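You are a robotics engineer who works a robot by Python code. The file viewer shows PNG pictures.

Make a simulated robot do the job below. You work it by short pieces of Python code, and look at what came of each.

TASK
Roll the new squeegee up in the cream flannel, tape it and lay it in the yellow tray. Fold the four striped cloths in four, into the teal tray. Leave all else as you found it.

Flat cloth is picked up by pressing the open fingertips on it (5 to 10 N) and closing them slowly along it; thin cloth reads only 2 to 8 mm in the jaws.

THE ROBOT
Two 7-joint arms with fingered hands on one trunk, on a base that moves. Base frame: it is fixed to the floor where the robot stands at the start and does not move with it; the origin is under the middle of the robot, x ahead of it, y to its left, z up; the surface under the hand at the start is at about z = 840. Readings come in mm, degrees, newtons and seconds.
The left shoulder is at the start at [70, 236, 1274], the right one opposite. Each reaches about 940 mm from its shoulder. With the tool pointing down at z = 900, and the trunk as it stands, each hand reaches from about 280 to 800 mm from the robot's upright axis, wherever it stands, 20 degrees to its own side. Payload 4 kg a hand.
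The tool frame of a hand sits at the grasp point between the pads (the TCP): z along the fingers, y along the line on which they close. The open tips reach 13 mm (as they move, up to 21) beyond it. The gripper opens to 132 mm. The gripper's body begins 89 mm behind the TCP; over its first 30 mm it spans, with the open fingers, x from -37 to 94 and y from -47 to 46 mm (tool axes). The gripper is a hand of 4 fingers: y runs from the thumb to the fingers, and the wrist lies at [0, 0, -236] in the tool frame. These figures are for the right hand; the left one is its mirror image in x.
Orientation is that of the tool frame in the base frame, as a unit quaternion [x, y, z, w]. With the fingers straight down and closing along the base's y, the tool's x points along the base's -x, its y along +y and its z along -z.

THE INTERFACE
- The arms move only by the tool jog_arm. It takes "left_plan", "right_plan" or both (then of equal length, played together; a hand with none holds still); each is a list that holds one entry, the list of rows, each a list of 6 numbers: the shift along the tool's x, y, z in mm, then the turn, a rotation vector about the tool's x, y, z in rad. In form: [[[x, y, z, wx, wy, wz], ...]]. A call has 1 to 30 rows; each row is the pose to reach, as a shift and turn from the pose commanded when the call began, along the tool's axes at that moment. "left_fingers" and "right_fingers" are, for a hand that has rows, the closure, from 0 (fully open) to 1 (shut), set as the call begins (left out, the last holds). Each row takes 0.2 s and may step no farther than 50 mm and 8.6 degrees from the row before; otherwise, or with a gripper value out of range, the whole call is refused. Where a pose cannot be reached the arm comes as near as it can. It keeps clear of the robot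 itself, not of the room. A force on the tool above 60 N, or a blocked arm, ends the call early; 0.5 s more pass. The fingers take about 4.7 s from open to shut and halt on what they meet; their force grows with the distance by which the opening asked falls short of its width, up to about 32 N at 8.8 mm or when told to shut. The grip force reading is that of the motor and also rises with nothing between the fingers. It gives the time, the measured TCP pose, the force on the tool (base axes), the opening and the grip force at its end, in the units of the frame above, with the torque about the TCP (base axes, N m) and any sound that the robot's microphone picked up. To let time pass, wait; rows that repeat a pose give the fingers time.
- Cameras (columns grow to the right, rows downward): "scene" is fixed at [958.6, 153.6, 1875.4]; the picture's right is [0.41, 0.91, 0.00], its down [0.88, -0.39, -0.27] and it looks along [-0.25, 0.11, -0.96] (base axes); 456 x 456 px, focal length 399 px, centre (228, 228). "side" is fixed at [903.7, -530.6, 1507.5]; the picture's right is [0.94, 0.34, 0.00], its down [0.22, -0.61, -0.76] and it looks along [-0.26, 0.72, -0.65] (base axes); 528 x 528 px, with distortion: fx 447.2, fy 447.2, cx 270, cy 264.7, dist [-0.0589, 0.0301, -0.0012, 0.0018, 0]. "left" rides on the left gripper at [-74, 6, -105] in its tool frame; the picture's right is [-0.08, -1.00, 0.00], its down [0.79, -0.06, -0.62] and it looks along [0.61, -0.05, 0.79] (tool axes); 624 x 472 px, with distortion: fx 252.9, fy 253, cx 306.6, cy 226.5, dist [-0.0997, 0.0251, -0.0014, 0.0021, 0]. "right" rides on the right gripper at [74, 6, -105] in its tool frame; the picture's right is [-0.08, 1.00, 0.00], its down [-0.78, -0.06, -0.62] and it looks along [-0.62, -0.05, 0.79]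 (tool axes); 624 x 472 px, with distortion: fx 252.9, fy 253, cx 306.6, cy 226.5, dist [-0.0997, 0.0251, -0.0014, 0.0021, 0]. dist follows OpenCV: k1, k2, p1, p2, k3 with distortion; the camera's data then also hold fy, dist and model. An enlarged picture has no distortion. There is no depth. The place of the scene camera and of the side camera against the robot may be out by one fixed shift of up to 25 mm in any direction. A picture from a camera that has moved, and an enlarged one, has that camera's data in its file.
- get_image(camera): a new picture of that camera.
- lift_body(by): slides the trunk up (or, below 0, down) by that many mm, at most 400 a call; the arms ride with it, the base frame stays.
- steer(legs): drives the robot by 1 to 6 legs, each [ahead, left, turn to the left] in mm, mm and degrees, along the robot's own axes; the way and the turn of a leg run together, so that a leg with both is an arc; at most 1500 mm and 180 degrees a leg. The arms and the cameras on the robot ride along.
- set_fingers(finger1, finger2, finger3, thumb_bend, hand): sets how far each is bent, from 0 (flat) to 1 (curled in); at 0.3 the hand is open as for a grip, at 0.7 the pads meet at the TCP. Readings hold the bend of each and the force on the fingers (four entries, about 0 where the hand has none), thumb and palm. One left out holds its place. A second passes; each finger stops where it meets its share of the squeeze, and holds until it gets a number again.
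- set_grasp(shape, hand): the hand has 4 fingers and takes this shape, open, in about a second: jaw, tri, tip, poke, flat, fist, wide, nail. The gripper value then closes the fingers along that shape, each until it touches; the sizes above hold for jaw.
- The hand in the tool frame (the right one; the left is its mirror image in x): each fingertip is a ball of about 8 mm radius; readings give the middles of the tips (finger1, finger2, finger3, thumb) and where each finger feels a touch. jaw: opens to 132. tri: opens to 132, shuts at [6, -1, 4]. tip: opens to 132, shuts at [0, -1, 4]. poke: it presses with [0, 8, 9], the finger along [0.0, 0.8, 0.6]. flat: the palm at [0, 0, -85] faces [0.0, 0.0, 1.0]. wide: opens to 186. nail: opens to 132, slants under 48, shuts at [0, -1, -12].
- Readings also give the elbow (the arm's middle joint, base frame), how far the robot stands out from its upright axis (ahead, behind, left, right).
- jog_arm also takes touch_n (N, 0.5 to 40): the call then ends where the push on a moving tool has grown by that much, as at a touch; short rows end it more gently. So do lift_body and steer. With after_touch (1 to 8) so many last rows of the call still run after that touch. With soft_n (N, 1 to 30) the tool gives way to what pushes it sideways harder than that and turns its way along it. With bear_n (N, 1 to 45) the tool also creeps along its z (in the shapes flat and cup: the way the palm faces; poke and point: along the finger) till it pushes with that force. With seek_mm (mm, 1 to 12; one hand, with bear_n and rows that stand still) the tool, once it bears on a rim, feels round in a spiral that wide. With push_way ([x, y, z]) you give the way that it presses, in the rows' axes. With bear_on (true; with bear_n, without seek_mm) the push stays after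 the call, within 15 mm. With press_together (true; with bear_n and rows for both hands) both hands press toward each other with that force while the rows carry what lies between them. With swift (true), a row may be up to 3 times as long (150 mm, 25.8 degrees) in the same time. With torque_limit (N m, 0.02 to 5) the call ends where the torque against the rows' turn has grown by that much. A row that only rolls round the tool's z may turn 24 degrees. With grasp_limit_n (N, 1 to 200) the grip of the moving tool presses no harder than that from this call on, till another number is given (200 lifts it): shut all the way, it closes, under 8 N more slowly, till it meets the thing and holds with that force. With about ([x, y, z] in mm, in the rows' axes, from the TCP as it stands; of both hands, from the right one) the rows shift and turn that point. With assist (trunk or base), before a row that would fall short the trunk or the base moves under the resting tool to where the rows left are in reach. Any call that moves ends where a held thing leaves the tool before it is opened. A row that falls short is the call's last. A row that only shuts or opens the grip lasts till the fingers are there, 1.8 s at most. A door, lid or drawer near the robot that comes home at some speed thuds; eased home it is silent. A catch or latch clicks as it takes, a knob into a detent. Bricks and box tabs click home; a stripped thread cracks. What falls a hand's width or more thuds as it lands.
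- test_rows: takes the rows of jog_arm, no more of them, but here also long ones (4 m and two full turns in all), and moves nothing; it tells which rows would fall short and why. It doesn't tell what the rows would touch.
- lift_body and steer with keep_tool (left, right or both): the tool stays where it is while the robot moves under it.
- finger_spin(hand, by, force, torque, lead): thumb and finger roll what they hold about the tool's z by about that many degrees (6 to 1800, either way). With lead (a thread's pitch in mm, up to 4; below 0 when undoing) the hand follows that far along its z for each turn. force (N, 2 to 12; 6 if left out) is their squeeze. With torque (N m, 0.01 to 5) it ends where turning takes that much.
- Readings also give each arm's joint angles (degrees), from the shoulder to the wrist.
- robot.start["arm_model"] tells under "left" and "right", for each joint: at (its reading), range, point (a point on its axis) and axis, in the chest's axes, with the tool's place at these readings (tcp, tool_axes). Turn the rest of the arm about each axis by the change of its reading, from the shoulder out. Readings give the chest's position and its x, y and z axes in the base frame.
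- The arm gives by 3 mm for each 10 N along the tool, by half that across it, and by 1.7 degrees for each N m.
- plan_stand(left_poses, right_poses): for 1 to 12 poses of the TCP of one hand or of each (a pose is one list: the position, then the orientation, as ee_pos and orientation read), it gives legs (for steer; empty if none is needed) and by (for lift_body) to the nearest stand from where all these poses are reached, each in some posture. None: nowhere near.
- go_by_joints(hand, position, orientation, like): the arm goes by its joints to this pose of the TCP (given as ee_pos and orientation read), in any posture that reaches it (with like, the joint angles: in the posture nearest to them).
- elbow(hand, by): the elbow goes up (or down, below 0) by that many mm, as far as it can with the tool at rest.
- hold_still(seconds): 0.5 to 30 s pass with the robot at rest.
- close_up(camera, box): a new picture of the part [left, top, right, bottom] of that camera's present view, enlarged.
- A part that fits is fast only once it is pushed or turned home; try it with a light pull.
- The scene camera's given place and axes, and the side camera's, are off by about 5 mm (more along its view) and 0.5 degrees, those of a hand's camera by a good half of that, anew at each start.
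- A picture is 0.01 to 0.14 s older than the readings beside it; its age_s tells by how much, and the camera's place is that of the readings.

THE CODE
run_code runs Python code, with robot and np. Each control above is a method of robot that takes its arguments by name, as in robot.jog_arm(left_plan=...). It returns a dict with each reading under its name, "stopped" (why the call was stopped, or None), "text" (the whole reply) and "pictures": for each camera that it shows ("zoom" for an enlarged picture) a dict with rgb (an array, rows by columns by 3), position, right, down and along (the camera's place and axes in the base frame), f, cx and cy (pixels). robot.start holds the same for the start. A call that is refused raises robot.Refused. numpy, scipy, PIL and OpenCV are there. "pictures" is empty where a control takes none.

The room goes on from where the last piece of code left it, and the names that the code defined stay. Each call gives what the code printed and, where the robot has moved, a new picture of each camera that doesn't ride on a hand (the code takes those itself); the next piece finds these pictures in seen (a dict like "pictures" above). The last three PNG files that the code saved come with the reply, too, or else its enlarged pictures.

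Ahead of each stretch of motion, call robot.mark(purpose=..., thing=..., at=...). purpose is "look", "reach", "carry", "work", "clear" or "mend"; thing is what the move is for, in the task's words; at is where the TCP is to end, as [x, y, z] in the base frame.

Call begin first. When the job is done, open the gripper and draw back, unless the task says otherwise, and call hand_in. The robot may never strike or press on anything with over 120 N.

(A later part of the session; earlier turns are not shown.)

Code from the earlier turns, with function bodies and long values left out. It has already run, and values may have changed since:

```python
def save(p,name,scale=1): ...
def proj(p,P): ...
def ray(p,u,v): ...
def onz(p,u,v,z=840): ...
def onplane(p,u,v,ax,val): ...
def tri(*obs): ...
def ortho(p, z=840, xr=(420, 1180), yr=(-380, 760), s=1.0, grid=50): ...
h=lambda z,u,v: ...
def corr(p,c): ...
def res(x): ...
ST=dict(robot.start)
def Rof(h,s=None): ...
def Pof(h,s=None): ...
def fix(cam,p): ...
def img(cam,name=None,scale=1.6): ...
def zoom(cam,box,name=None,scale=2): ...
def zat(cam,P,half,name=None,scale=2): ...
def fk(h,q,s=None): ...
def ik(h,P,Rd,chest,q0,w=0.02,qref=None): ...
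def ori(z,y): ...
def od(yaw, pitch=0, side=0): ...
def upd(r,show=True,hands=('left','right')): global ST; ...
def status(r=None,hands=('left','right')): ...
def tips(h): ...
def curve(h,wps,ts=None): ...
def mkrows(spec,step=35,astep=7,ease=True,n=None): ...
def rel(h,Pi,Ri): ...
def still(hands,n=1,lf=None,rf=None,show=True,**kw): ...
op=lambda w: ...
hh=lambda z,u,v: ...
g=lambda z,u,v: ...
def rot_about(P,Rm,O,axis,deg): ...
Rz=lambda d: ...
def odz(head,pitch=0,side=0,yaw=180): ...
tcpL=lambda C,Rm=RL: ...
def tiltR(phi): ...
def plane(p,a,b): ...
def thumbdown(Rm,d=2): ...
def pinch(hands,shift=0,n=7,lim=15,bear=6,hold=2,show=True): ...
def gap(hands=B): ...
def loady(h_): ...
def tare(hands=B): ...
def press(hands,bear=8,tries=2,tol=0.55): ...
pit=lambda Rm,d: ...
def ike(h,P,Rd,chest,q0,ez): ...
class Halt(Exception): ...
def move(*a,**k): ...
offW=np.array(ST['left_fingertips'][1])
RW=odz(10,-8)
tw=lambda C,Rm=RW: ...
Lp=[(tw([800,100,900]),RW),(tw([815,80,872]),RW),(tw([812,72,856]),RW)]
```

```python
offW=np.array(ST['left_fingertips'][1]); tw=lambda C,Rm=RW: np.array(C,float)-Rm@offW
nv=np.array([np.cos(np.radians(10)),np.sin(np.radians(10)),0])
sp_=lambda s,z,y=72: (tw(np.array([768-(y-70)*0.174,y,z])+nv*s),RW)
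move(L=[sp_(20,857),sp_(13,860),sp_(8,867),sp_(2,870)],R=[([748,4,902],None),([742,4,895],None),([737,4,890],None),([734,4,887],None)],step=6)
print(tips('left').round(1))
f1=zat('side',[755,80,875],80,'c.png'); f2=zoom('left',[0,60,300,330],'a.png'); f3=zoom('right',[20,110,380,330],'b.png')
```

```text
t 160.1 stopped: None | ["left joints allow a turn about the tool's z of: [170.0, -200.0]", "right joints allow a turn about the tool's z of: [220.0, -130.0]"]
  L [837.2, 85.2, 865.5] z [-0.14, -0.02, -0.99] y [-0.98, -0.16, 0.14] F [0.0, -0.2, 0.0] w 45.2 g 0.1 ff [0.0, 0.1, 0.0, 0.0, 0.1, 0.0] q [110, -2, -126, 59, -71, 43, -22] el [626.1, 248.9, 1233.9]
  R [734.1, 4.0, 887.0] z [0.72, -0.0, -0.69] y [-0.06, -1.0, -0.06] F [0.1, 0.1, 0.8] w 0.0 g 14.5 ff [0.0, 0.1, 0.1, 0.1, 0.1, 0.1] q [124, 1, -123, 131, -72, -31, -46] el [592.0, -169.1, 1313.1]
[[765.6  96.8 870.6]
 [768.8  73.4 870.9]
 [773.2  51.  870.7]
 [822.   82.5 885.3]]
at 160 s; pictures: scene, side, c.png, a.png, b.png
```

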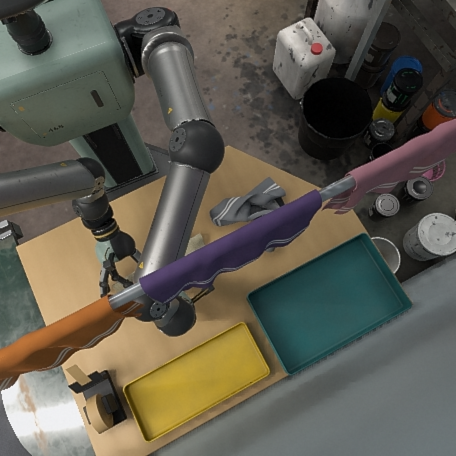

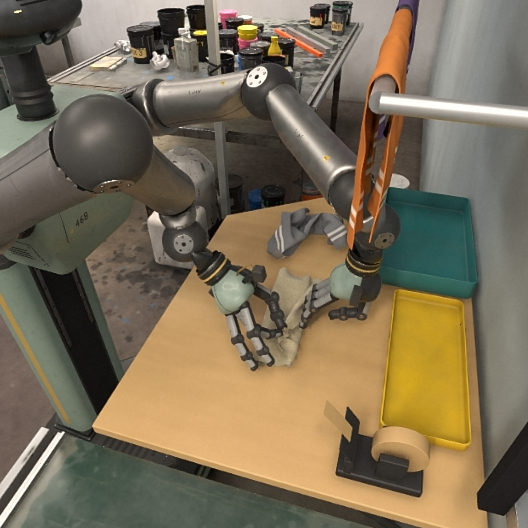

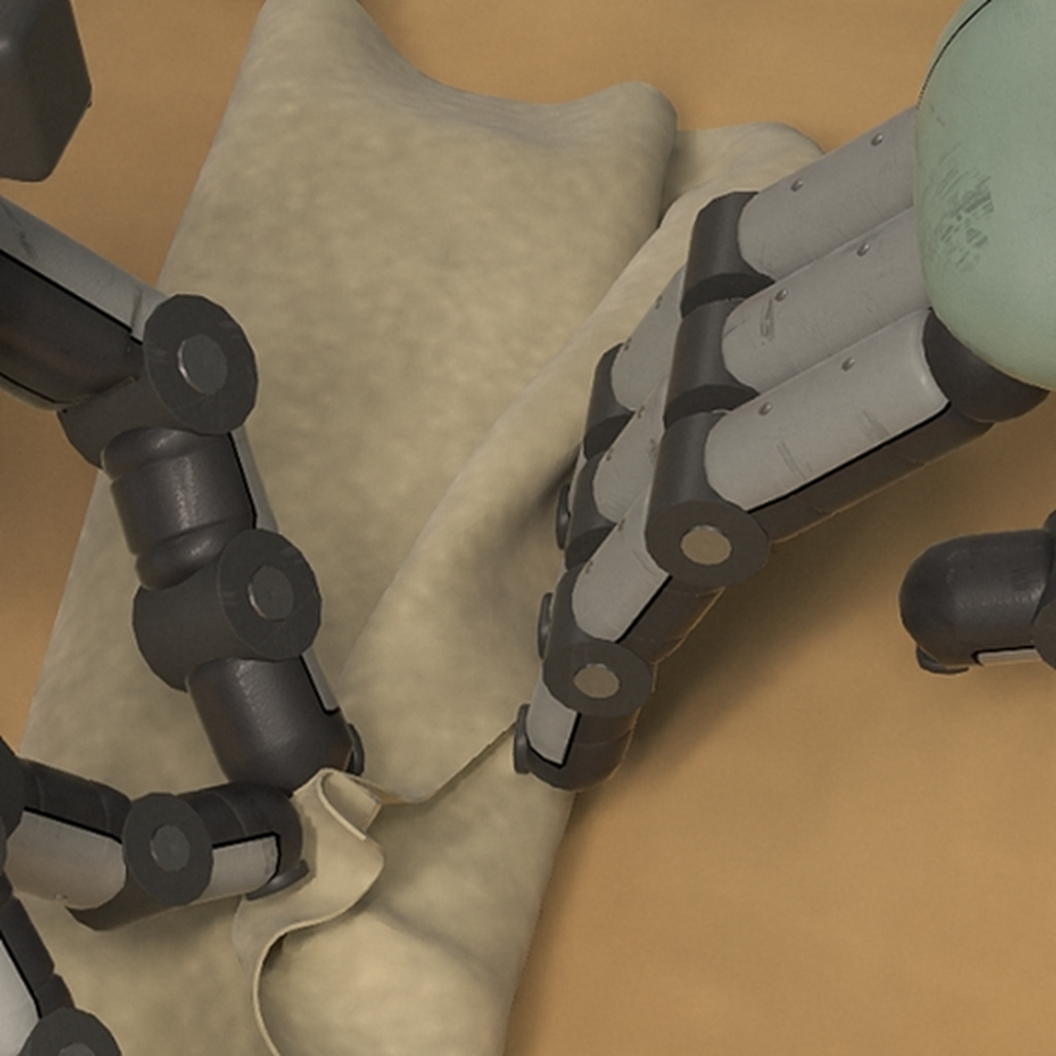

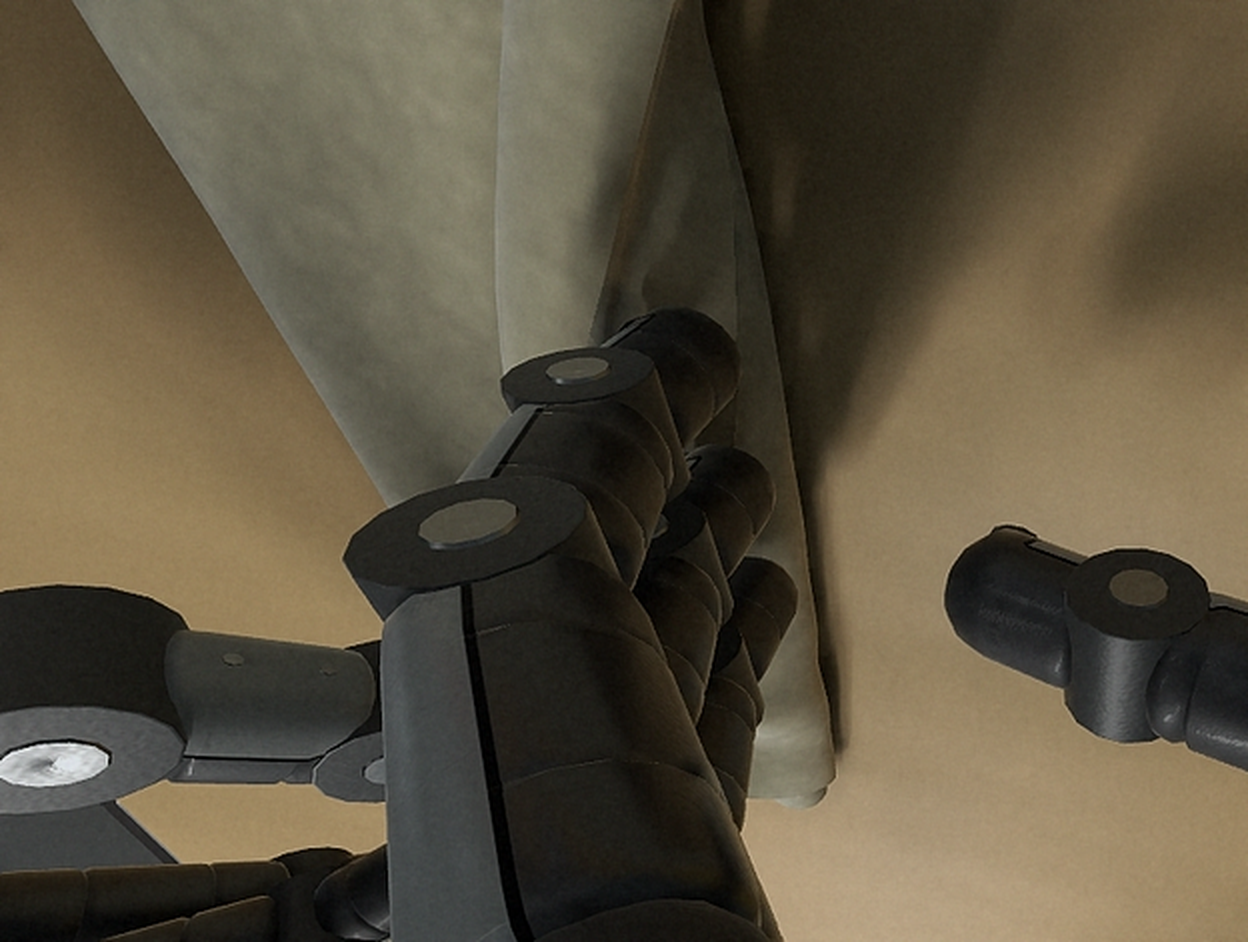

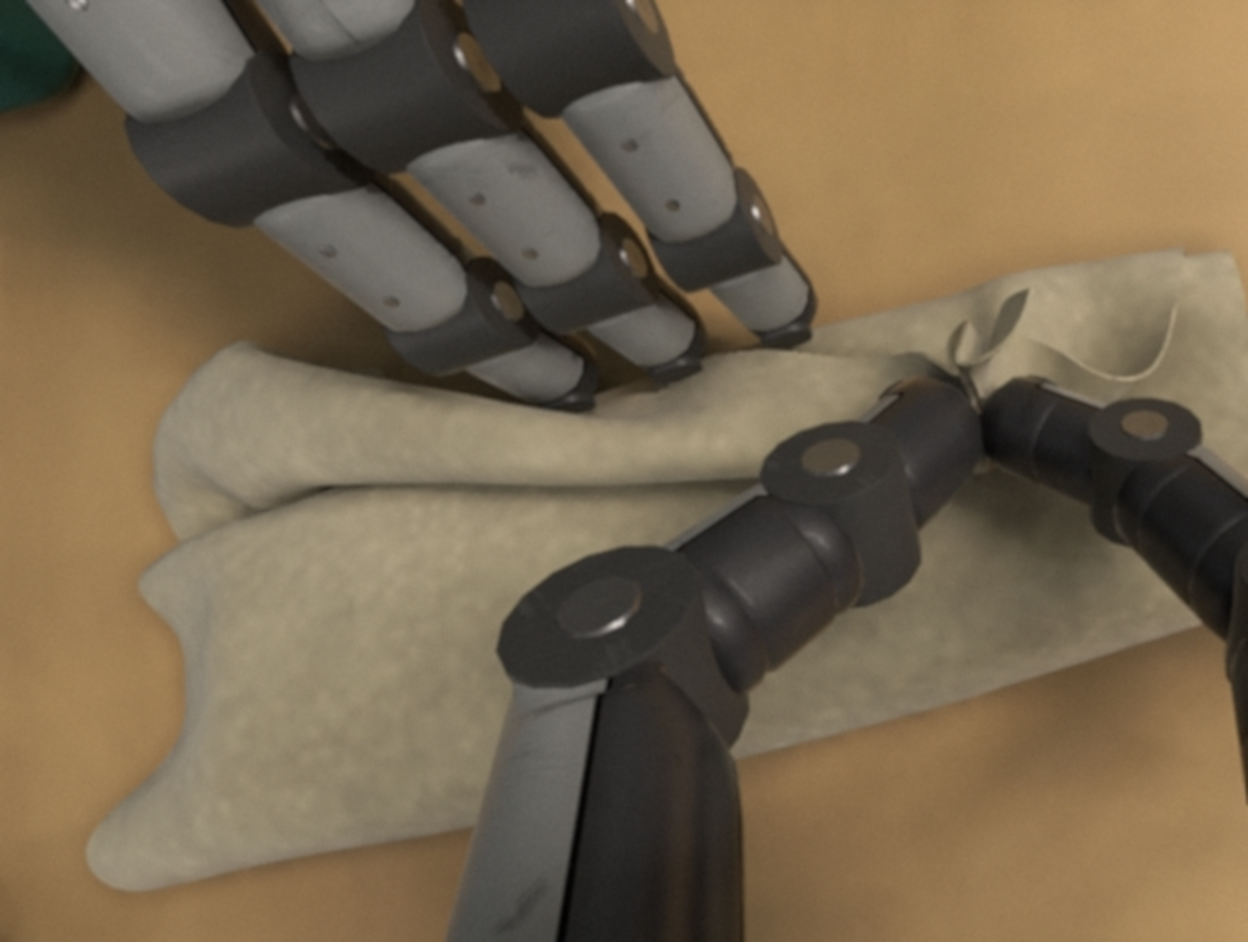

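```python
upd(robot.set_fingers(finger1=0.62,finger2=0.62,hand='left'),hands=['left']); print(tips('left').round(1))
f1=zat('side',[755,55,872],50,'c.png'); f2=zoom('left',[20,60,260,300],'a.png'); f3=zoom('right',[170,130,330,250],'b.png')
```

```text
t 161.3 stopped: None | []
  L [837.2, 85.2, 865.6] z [-0.14, -0.02, -0.99] y [-0.98, -0.16, 0.14] F [0.1, -0.1, 0.0] w 27.2 g 0.0 ff [0.1, 0.0, 0.1, 0.1, 0.0, 0.0] q [110, -2, -126, 59, -71, 43, -22] el [626.1, 248.9, 1233.9]
[[791.9 100.5 861.6]
 [796.   78.3 862.1]
 [773.2  51.  870.8]
 [822.   82.5 885.4]]
at 161 s; pictures: scene, side, c.png, a.png, b.png
```

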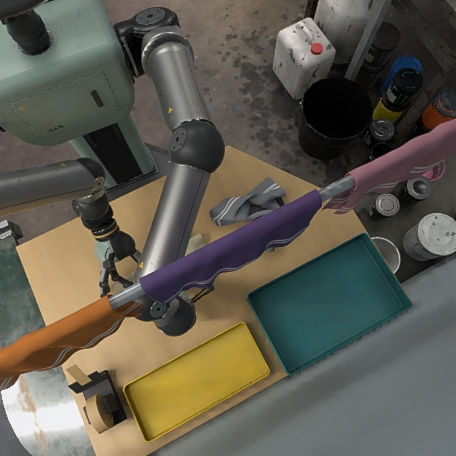

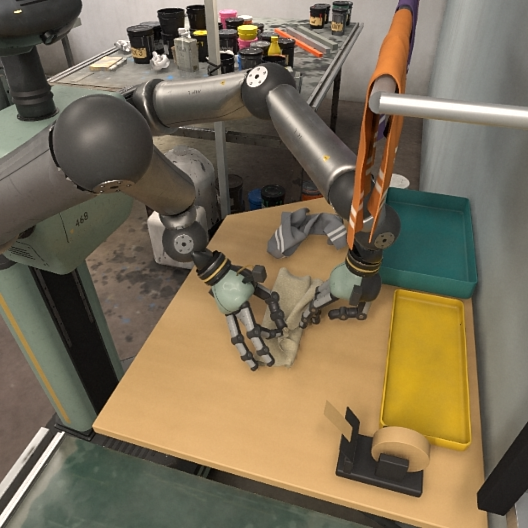

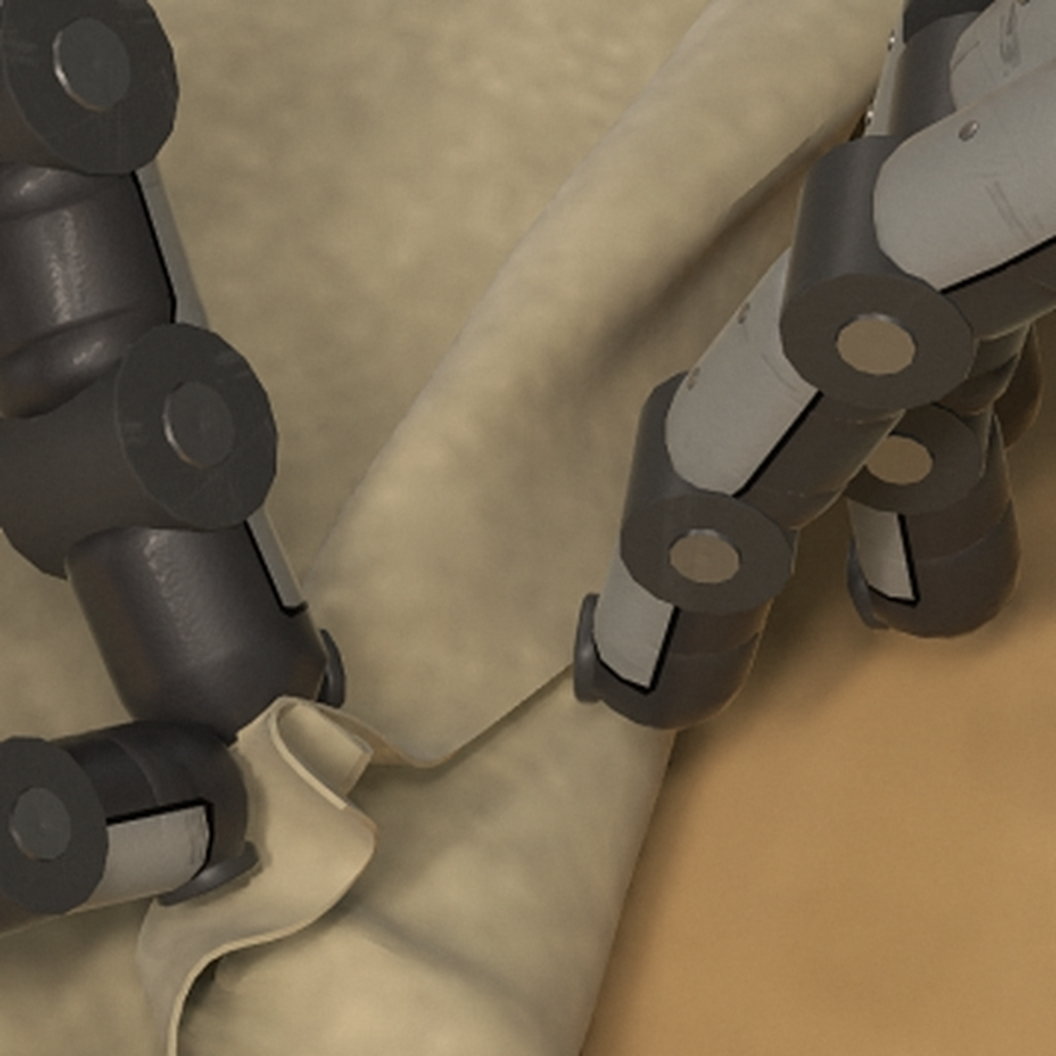

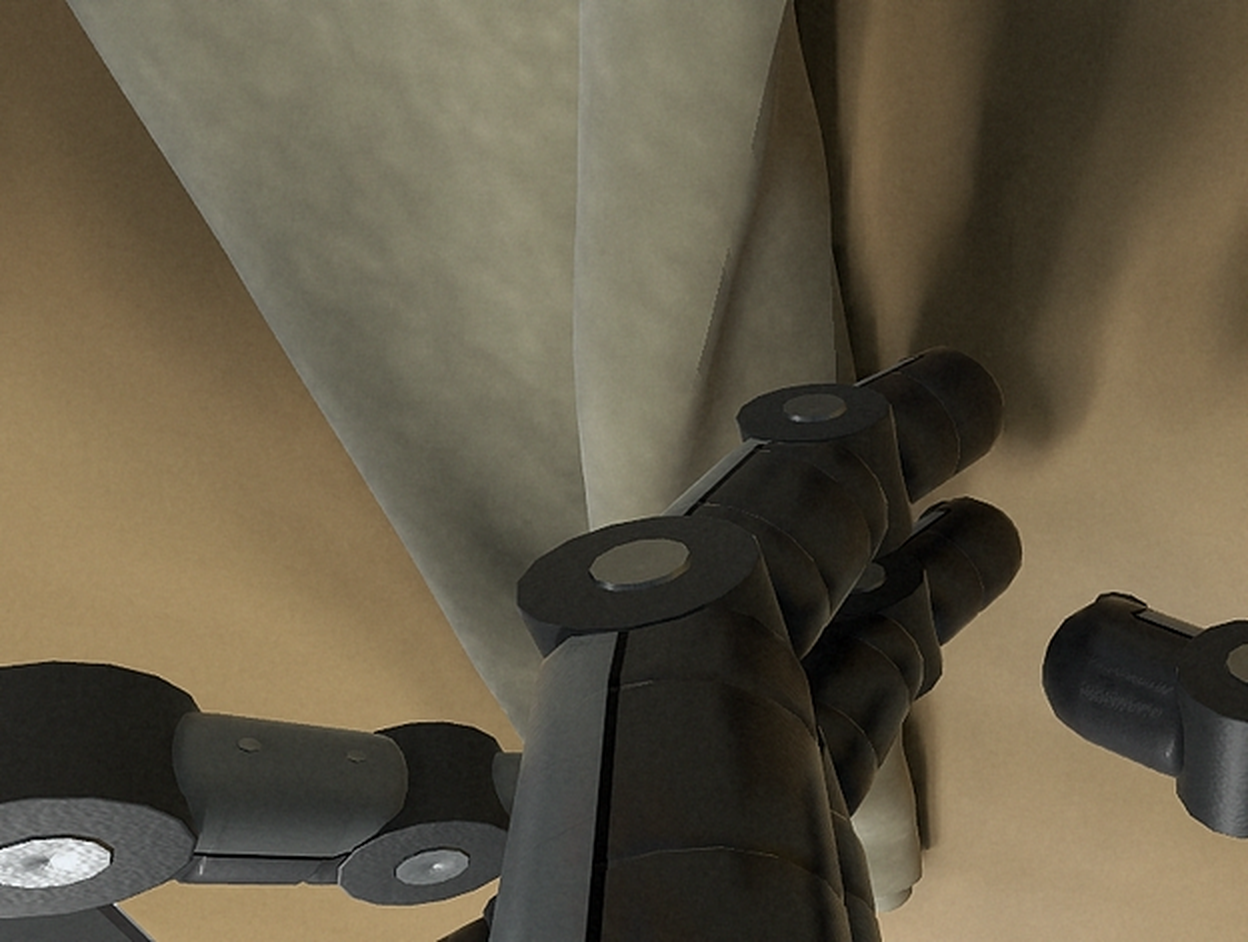

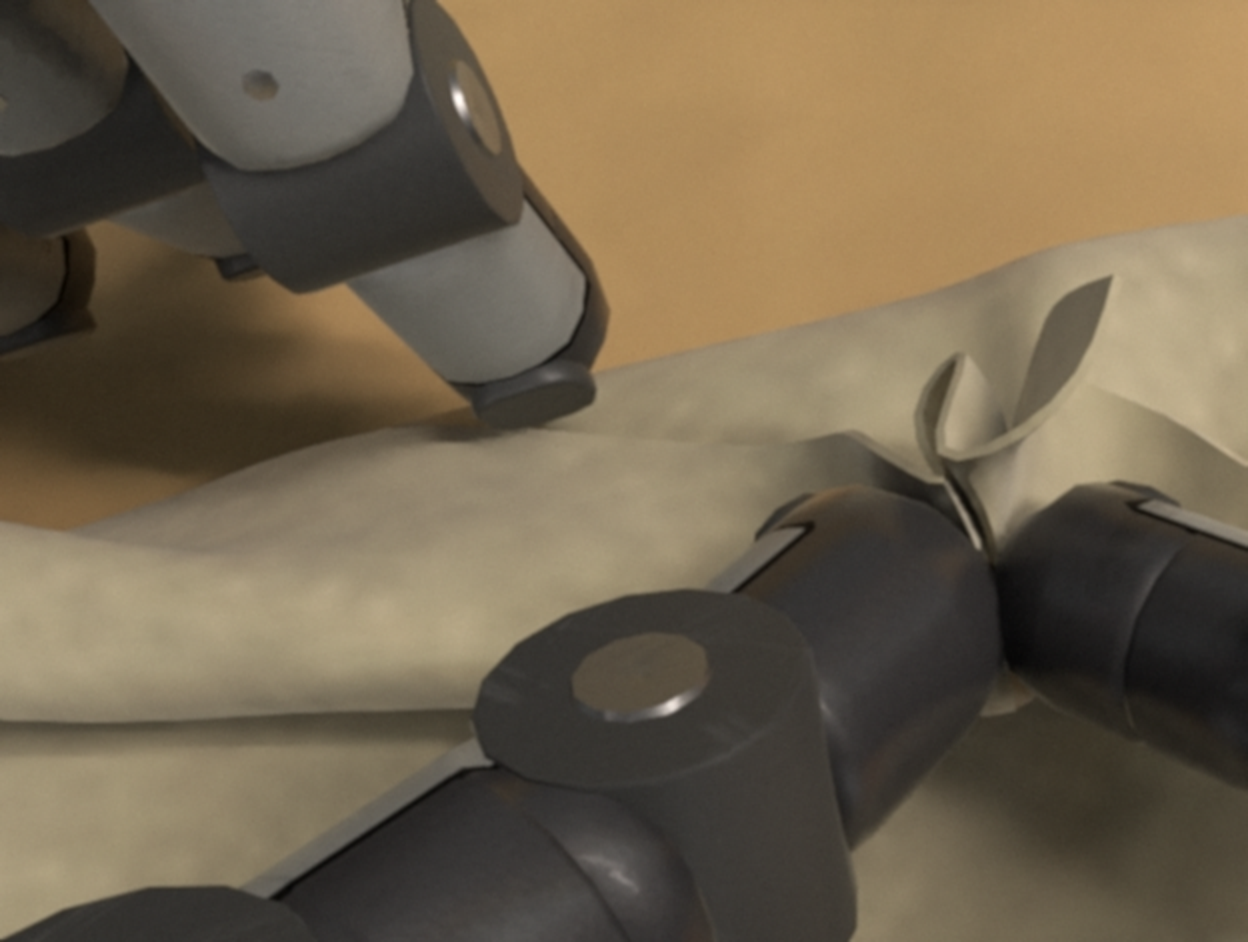

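```python
status()
import inspect
p1=zat('side',[760,90,865],170,'a1.png')
p2=img('left','a2.png')
p3=img('right','a3.png')
```

```text
t 161.3 stopped: None | []
  L [837.2, 85.2, 865.6] z [-0.14, -0.02, -0.99] y [-0.98, -0.16, 0.14] F [0.1, -0.1, 0.0] w 27.2 g 0.0 ff [0.1, 0.0, 0.1, 0.1, 0.0, 0.0] q [110, -2, -126, 59, -71, 43, -22] el [626.1, 248.9, 1233.9]
  R [734.2, 4.1, 887.1] z [0.72, -0.0, -0.69] y [-0.06, -1.0, -0.06] F [0.1, 0.1, 0.8] w 0.0 g 15.1 ff [0.1, 0.0, 0.0, 0.0, 0.0, 0.0] q [124, 1, -123, 131, -72, -31, -46] el [592.0, -169.1, 1313.1]
<lambda> (Rm, d)
at 161 s; pictures: a1.png, a2.png, a3.png
```

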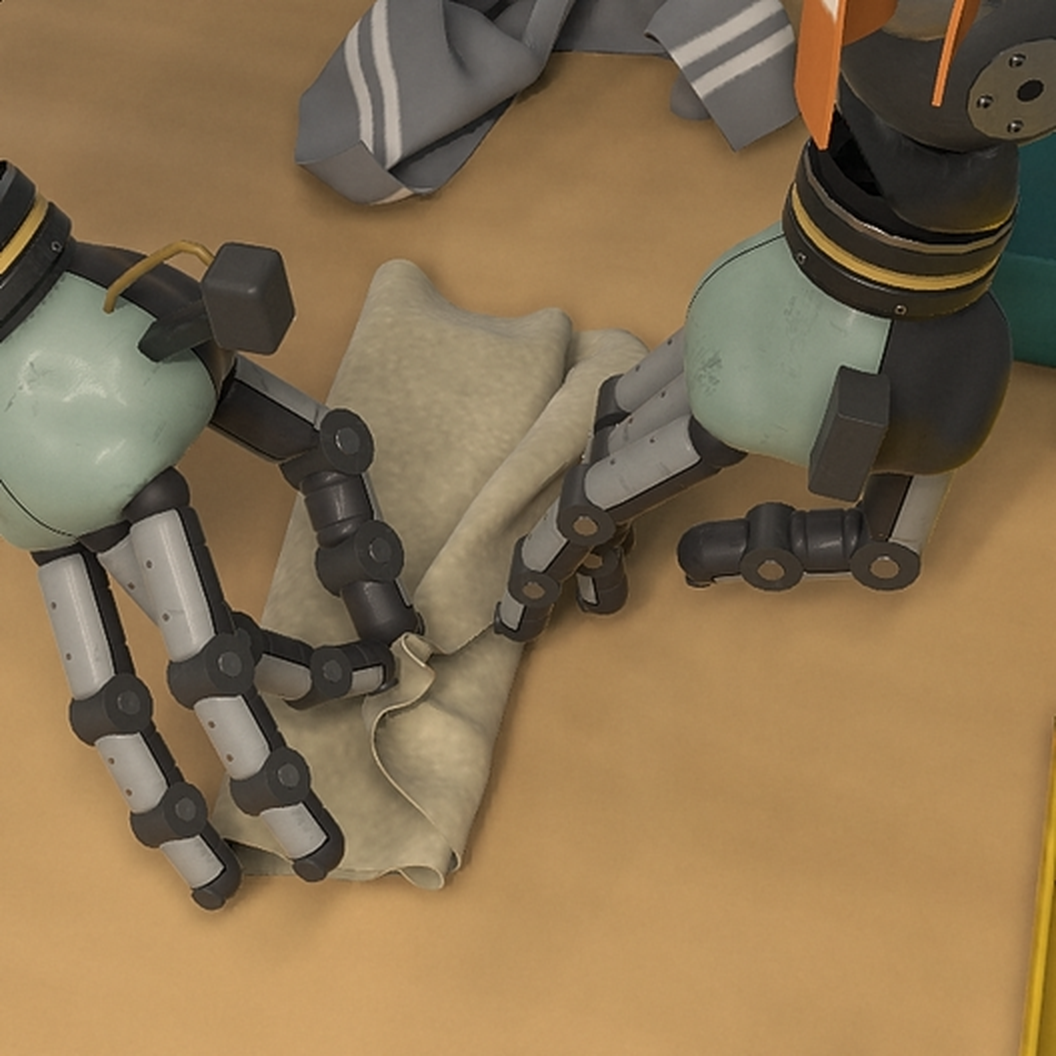

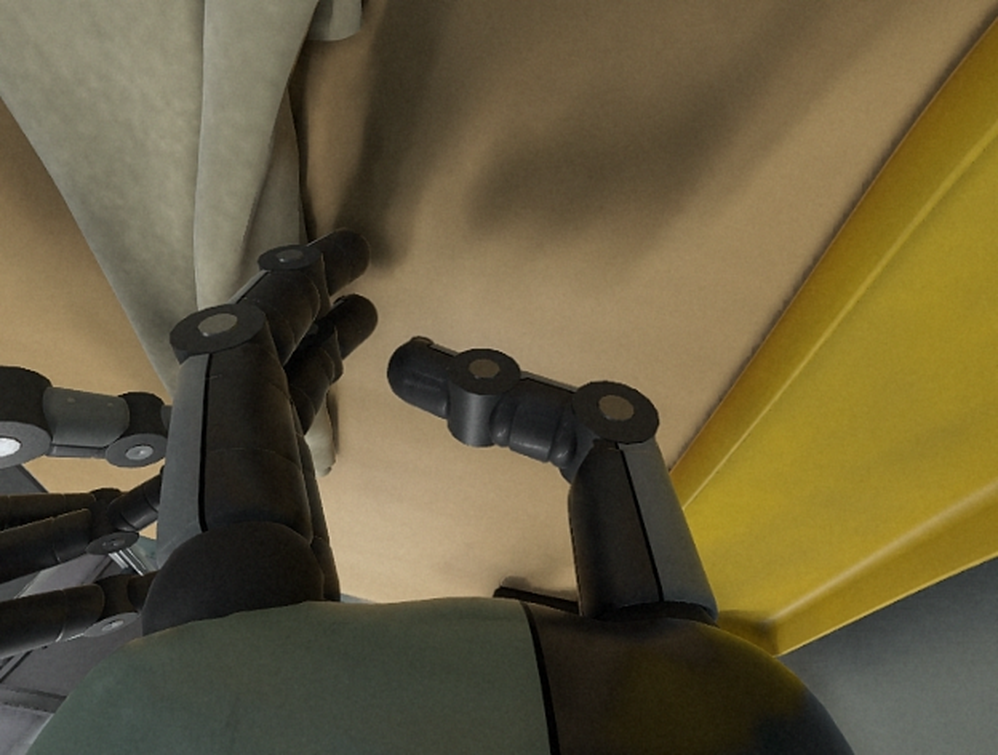

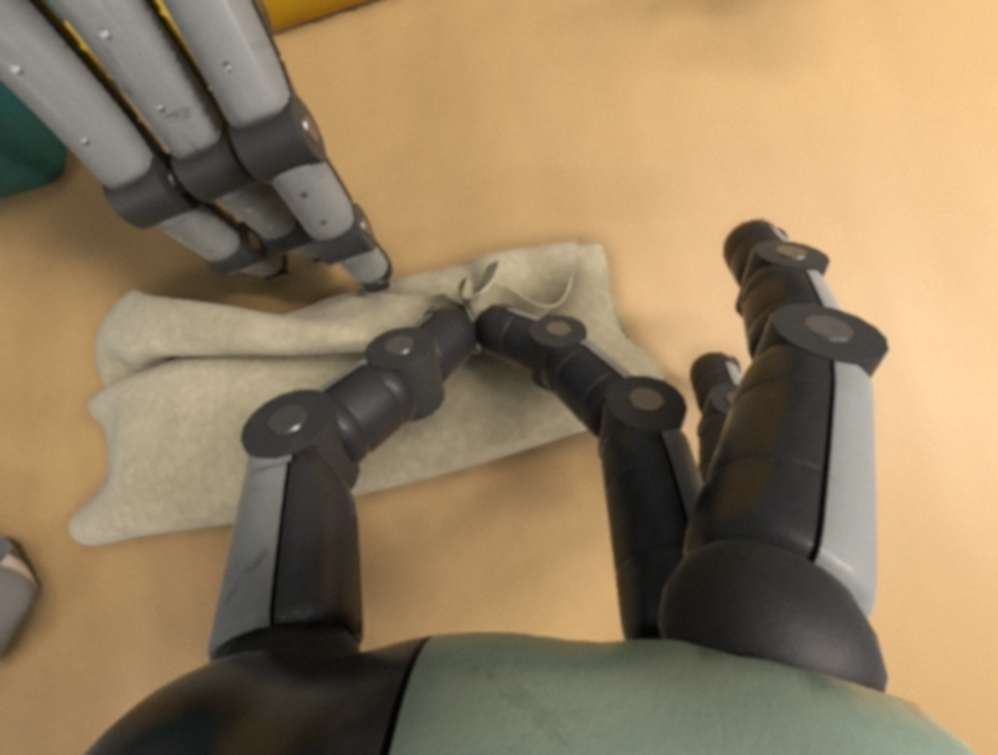

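```python
print(tips('left')); print(tips('right'))
p1=zat('side',[760,45,870],70,'a1.png')
p2=zat('scene',[740,80,866],160,'a2.png')
p3=zat('right',[760,45,870],70,'a3.png')
```

```text
[[791.91421409 100.46013217 861.56317439]
 [796.04293073  78.33929003 862.13066173]
 [773.24830993  50.96189885 870.80324581]
 [822.00425668  82.54380318 885.40944228]]
[[ 7.47830995e+02 -7.55950591e+01  8.96397501e+02]
 [ 7.37505606e+02  4.42940485e-01  8.82900133e+02]
 [ 7.15594923e+02 -7.11678626e+01  8.62898761e+02]
 [ 7.37441012e+02  1.76210667e+01  8.85965717e+02]]
at 161 s; pictures: a1.png, a2.png, a3.png
```

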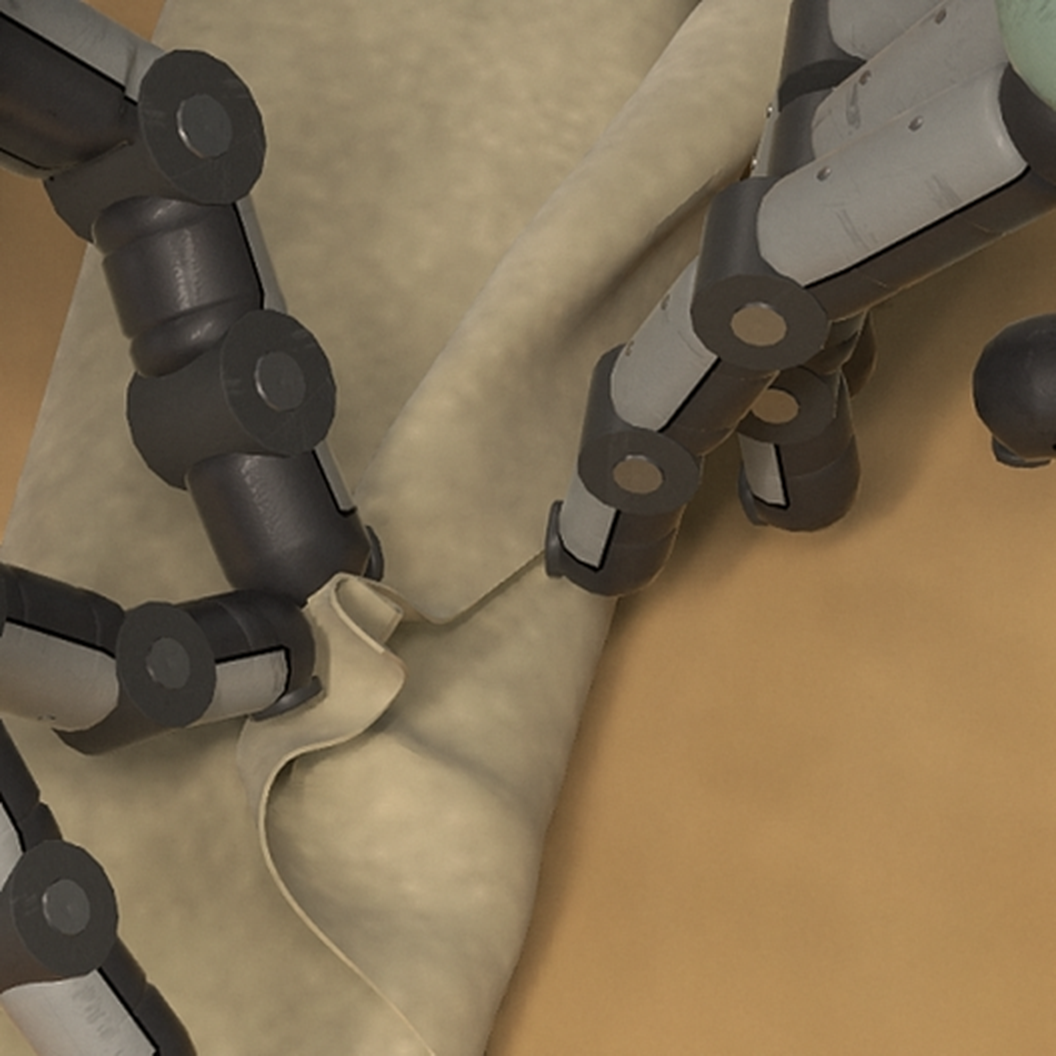

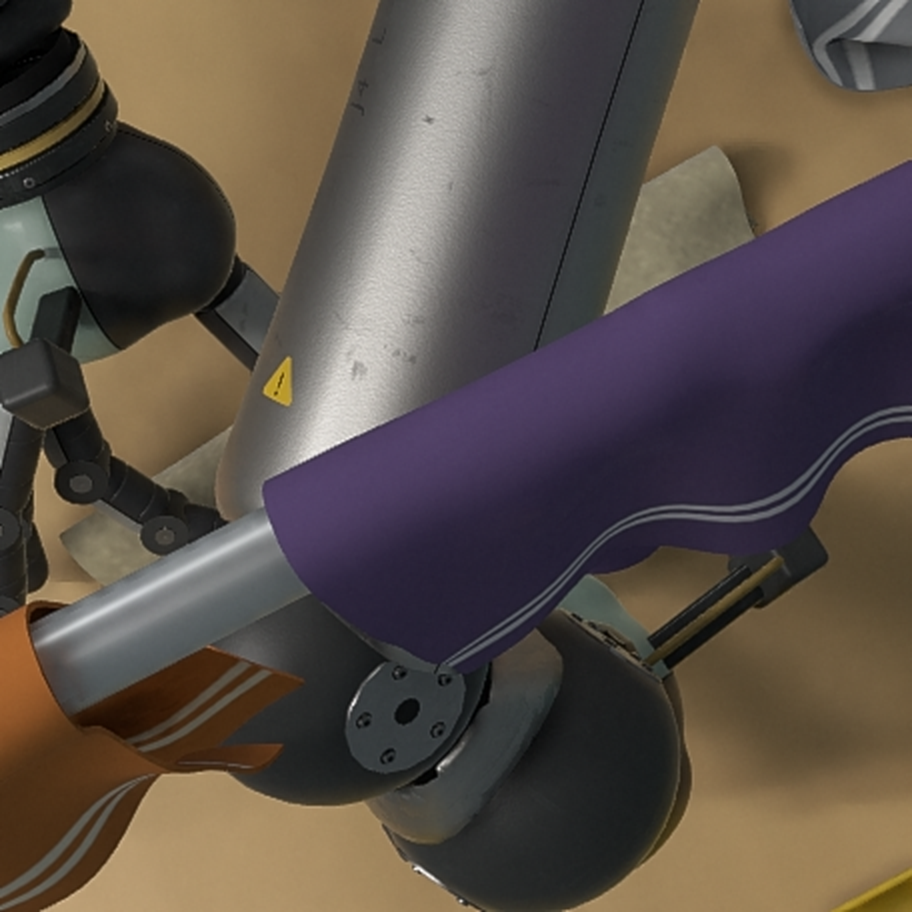

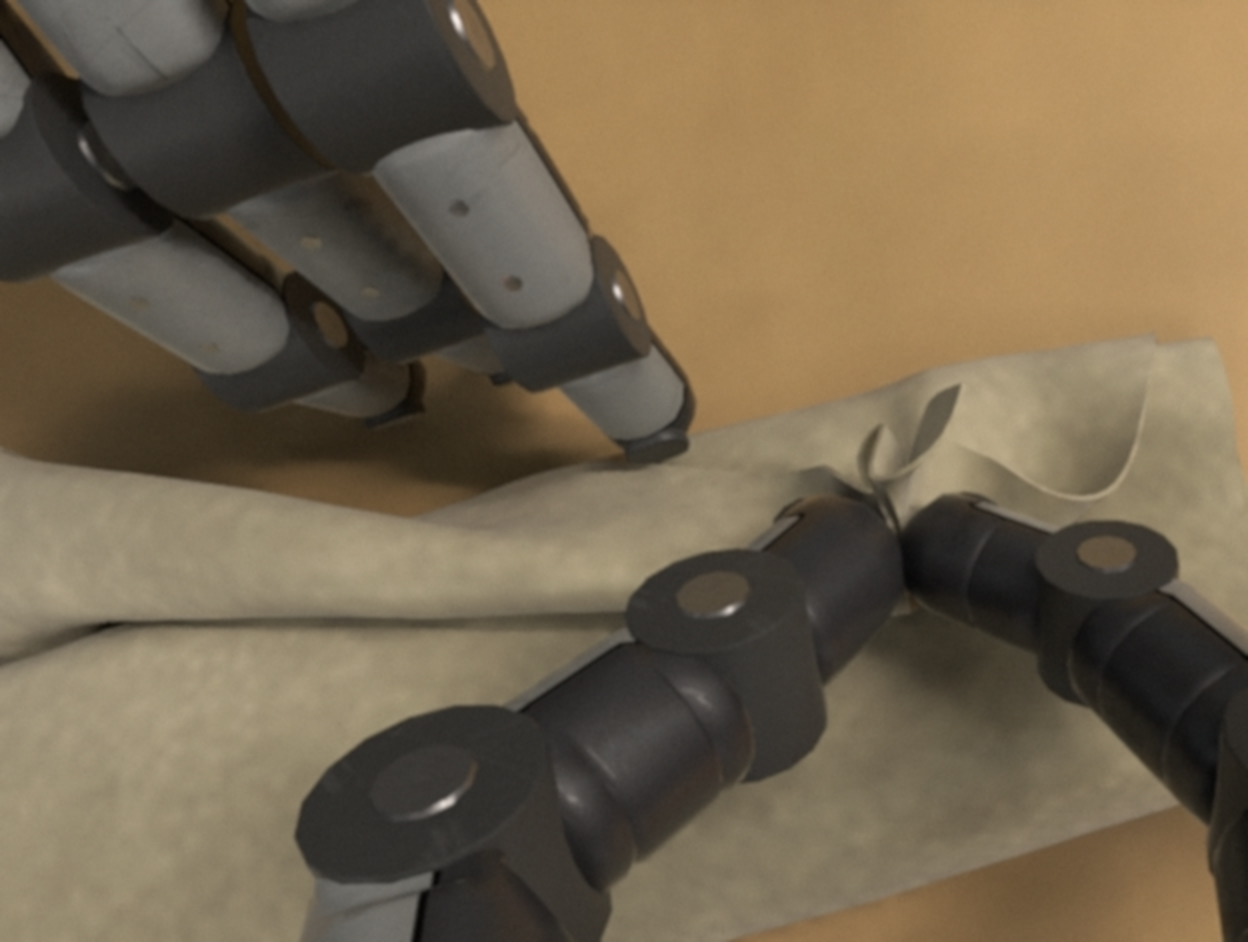

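```python
robot.mark(purpose='mend',thing='cream flannel',at=[744,8,902])
move(R=[(np.array([744,8,902.]),Rof('right'))],step=8)
p1=zat('side',[760,45,870],70,'a1.png')
p3=zat('right',[760,45,870],70,'a3.png')
```

```text
t 162.5 stopped: None | ["right joints allow a turn about the tool's z of: [220.0, -120.0]"]
  R [744.5, 8.4, 902.1] z [0.72, -0.0, -0.69] y [-0.07, -1.0, -0.06] F [-0.1, 0.1, 0.2] w 0.0 g 15.4 ff [0.1, 0.0, 0.0, 0.1, 0.0, 0.0] q [125, 3, -121, 129, -72, -29, -50] el [587.9, -179.0, 1320.1]
at 163 s; pictures: scene, side, a1.png, a3.png
```

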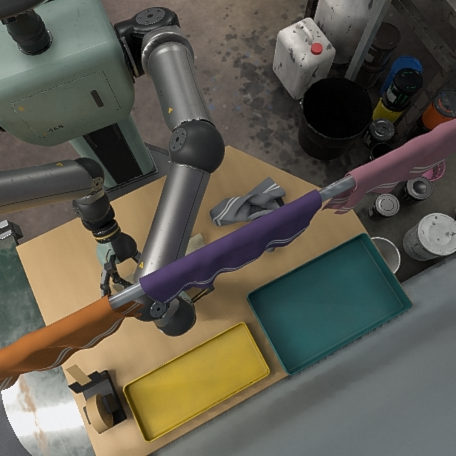

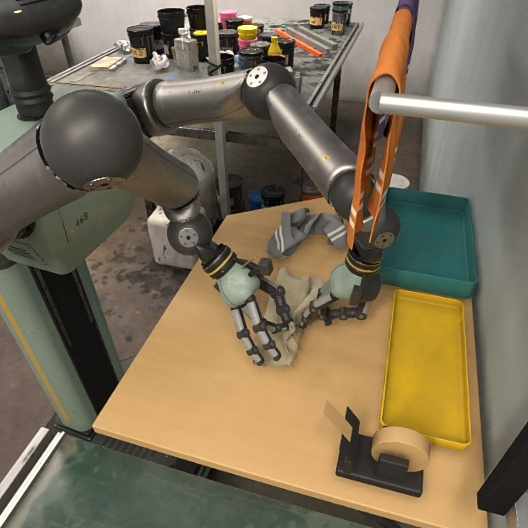

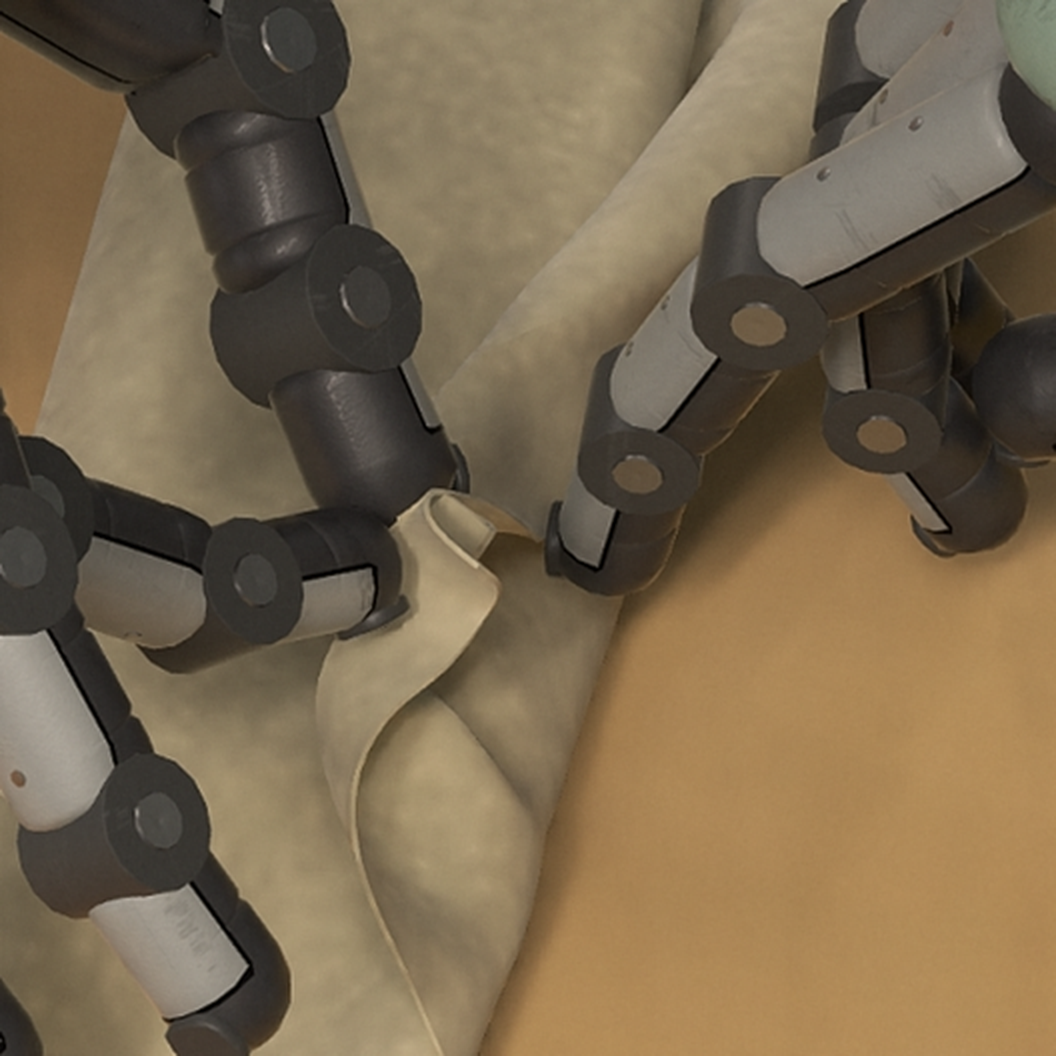

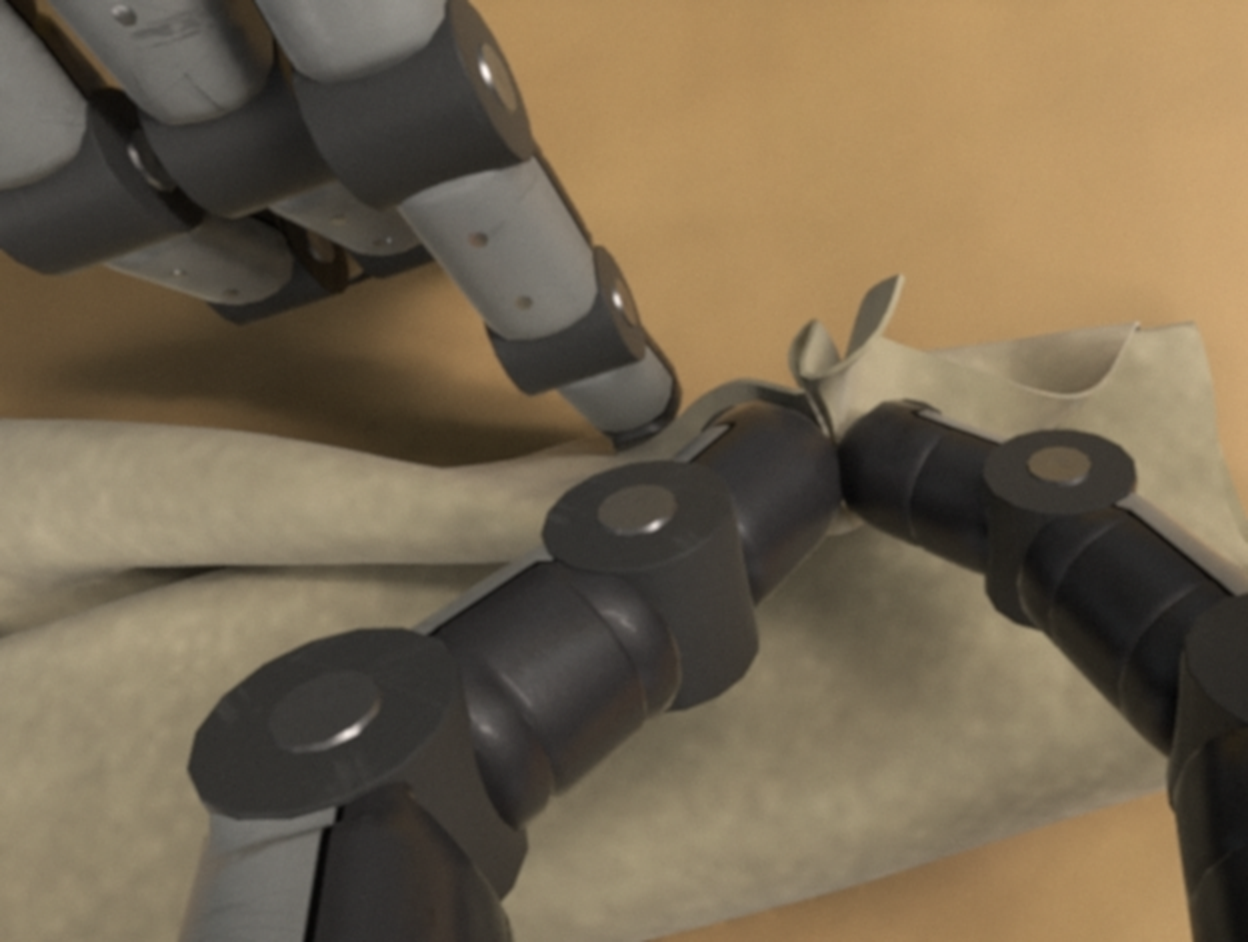

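```python
RW=Rof('left').copy()
off=Pof('left')-tips('left')[2]
print(off,tips('left'))
def f3(p): return (np.array(p,float)+off,RW)
robot.mark(purpose='mend',thing='cream flannel',at=list(f3([758,38,874])[0]))
move(L=[f3([775,38,871]),f3([758,38,874])],step=7)
print(tips('left'))
p1=zat('side',[760,45,870],70,'a1.png')
p3=zat('right',[760,45,870],70,'a3.png')
```

```text
[63.95169007 34.23810115 -5.20324581] [[810.41231938 104.40051873 862.97507189]
 [814.62855232  81.58386301 862.63802379]
 [773.24830993  50.96189885 870.80324581]
 [822.00425668  82.54380318 885.40944228]]
t 164.6 stopped: None | ["left joints allow a turn about the tool's z of: [170.0, -190.0]"]
  L [822.0, 72.2, 868.6] z [-0.14, -0.02, -0.99] y [-0.98, -0.16, 0.14] F [0.3, 0.0, 0.0] w 17.1 g 0.1 ff [0.0, 0.0, 0.0, 0.0, 0.1, 0.1] q [110, -1, -123, 63, -72, 41, -18] el [624.9, 253.1, 1238.9]
[[796.04264048  91.84614146 867.26036845]
 [799.77508088  68.74421676 866.08991385]
 [758.04830993  37.96189885 873.80324581]
 [806.80425668  69.54380318 888.40944228]]
at 165 s; pictures: scene, side, a1.png, a3.png
```

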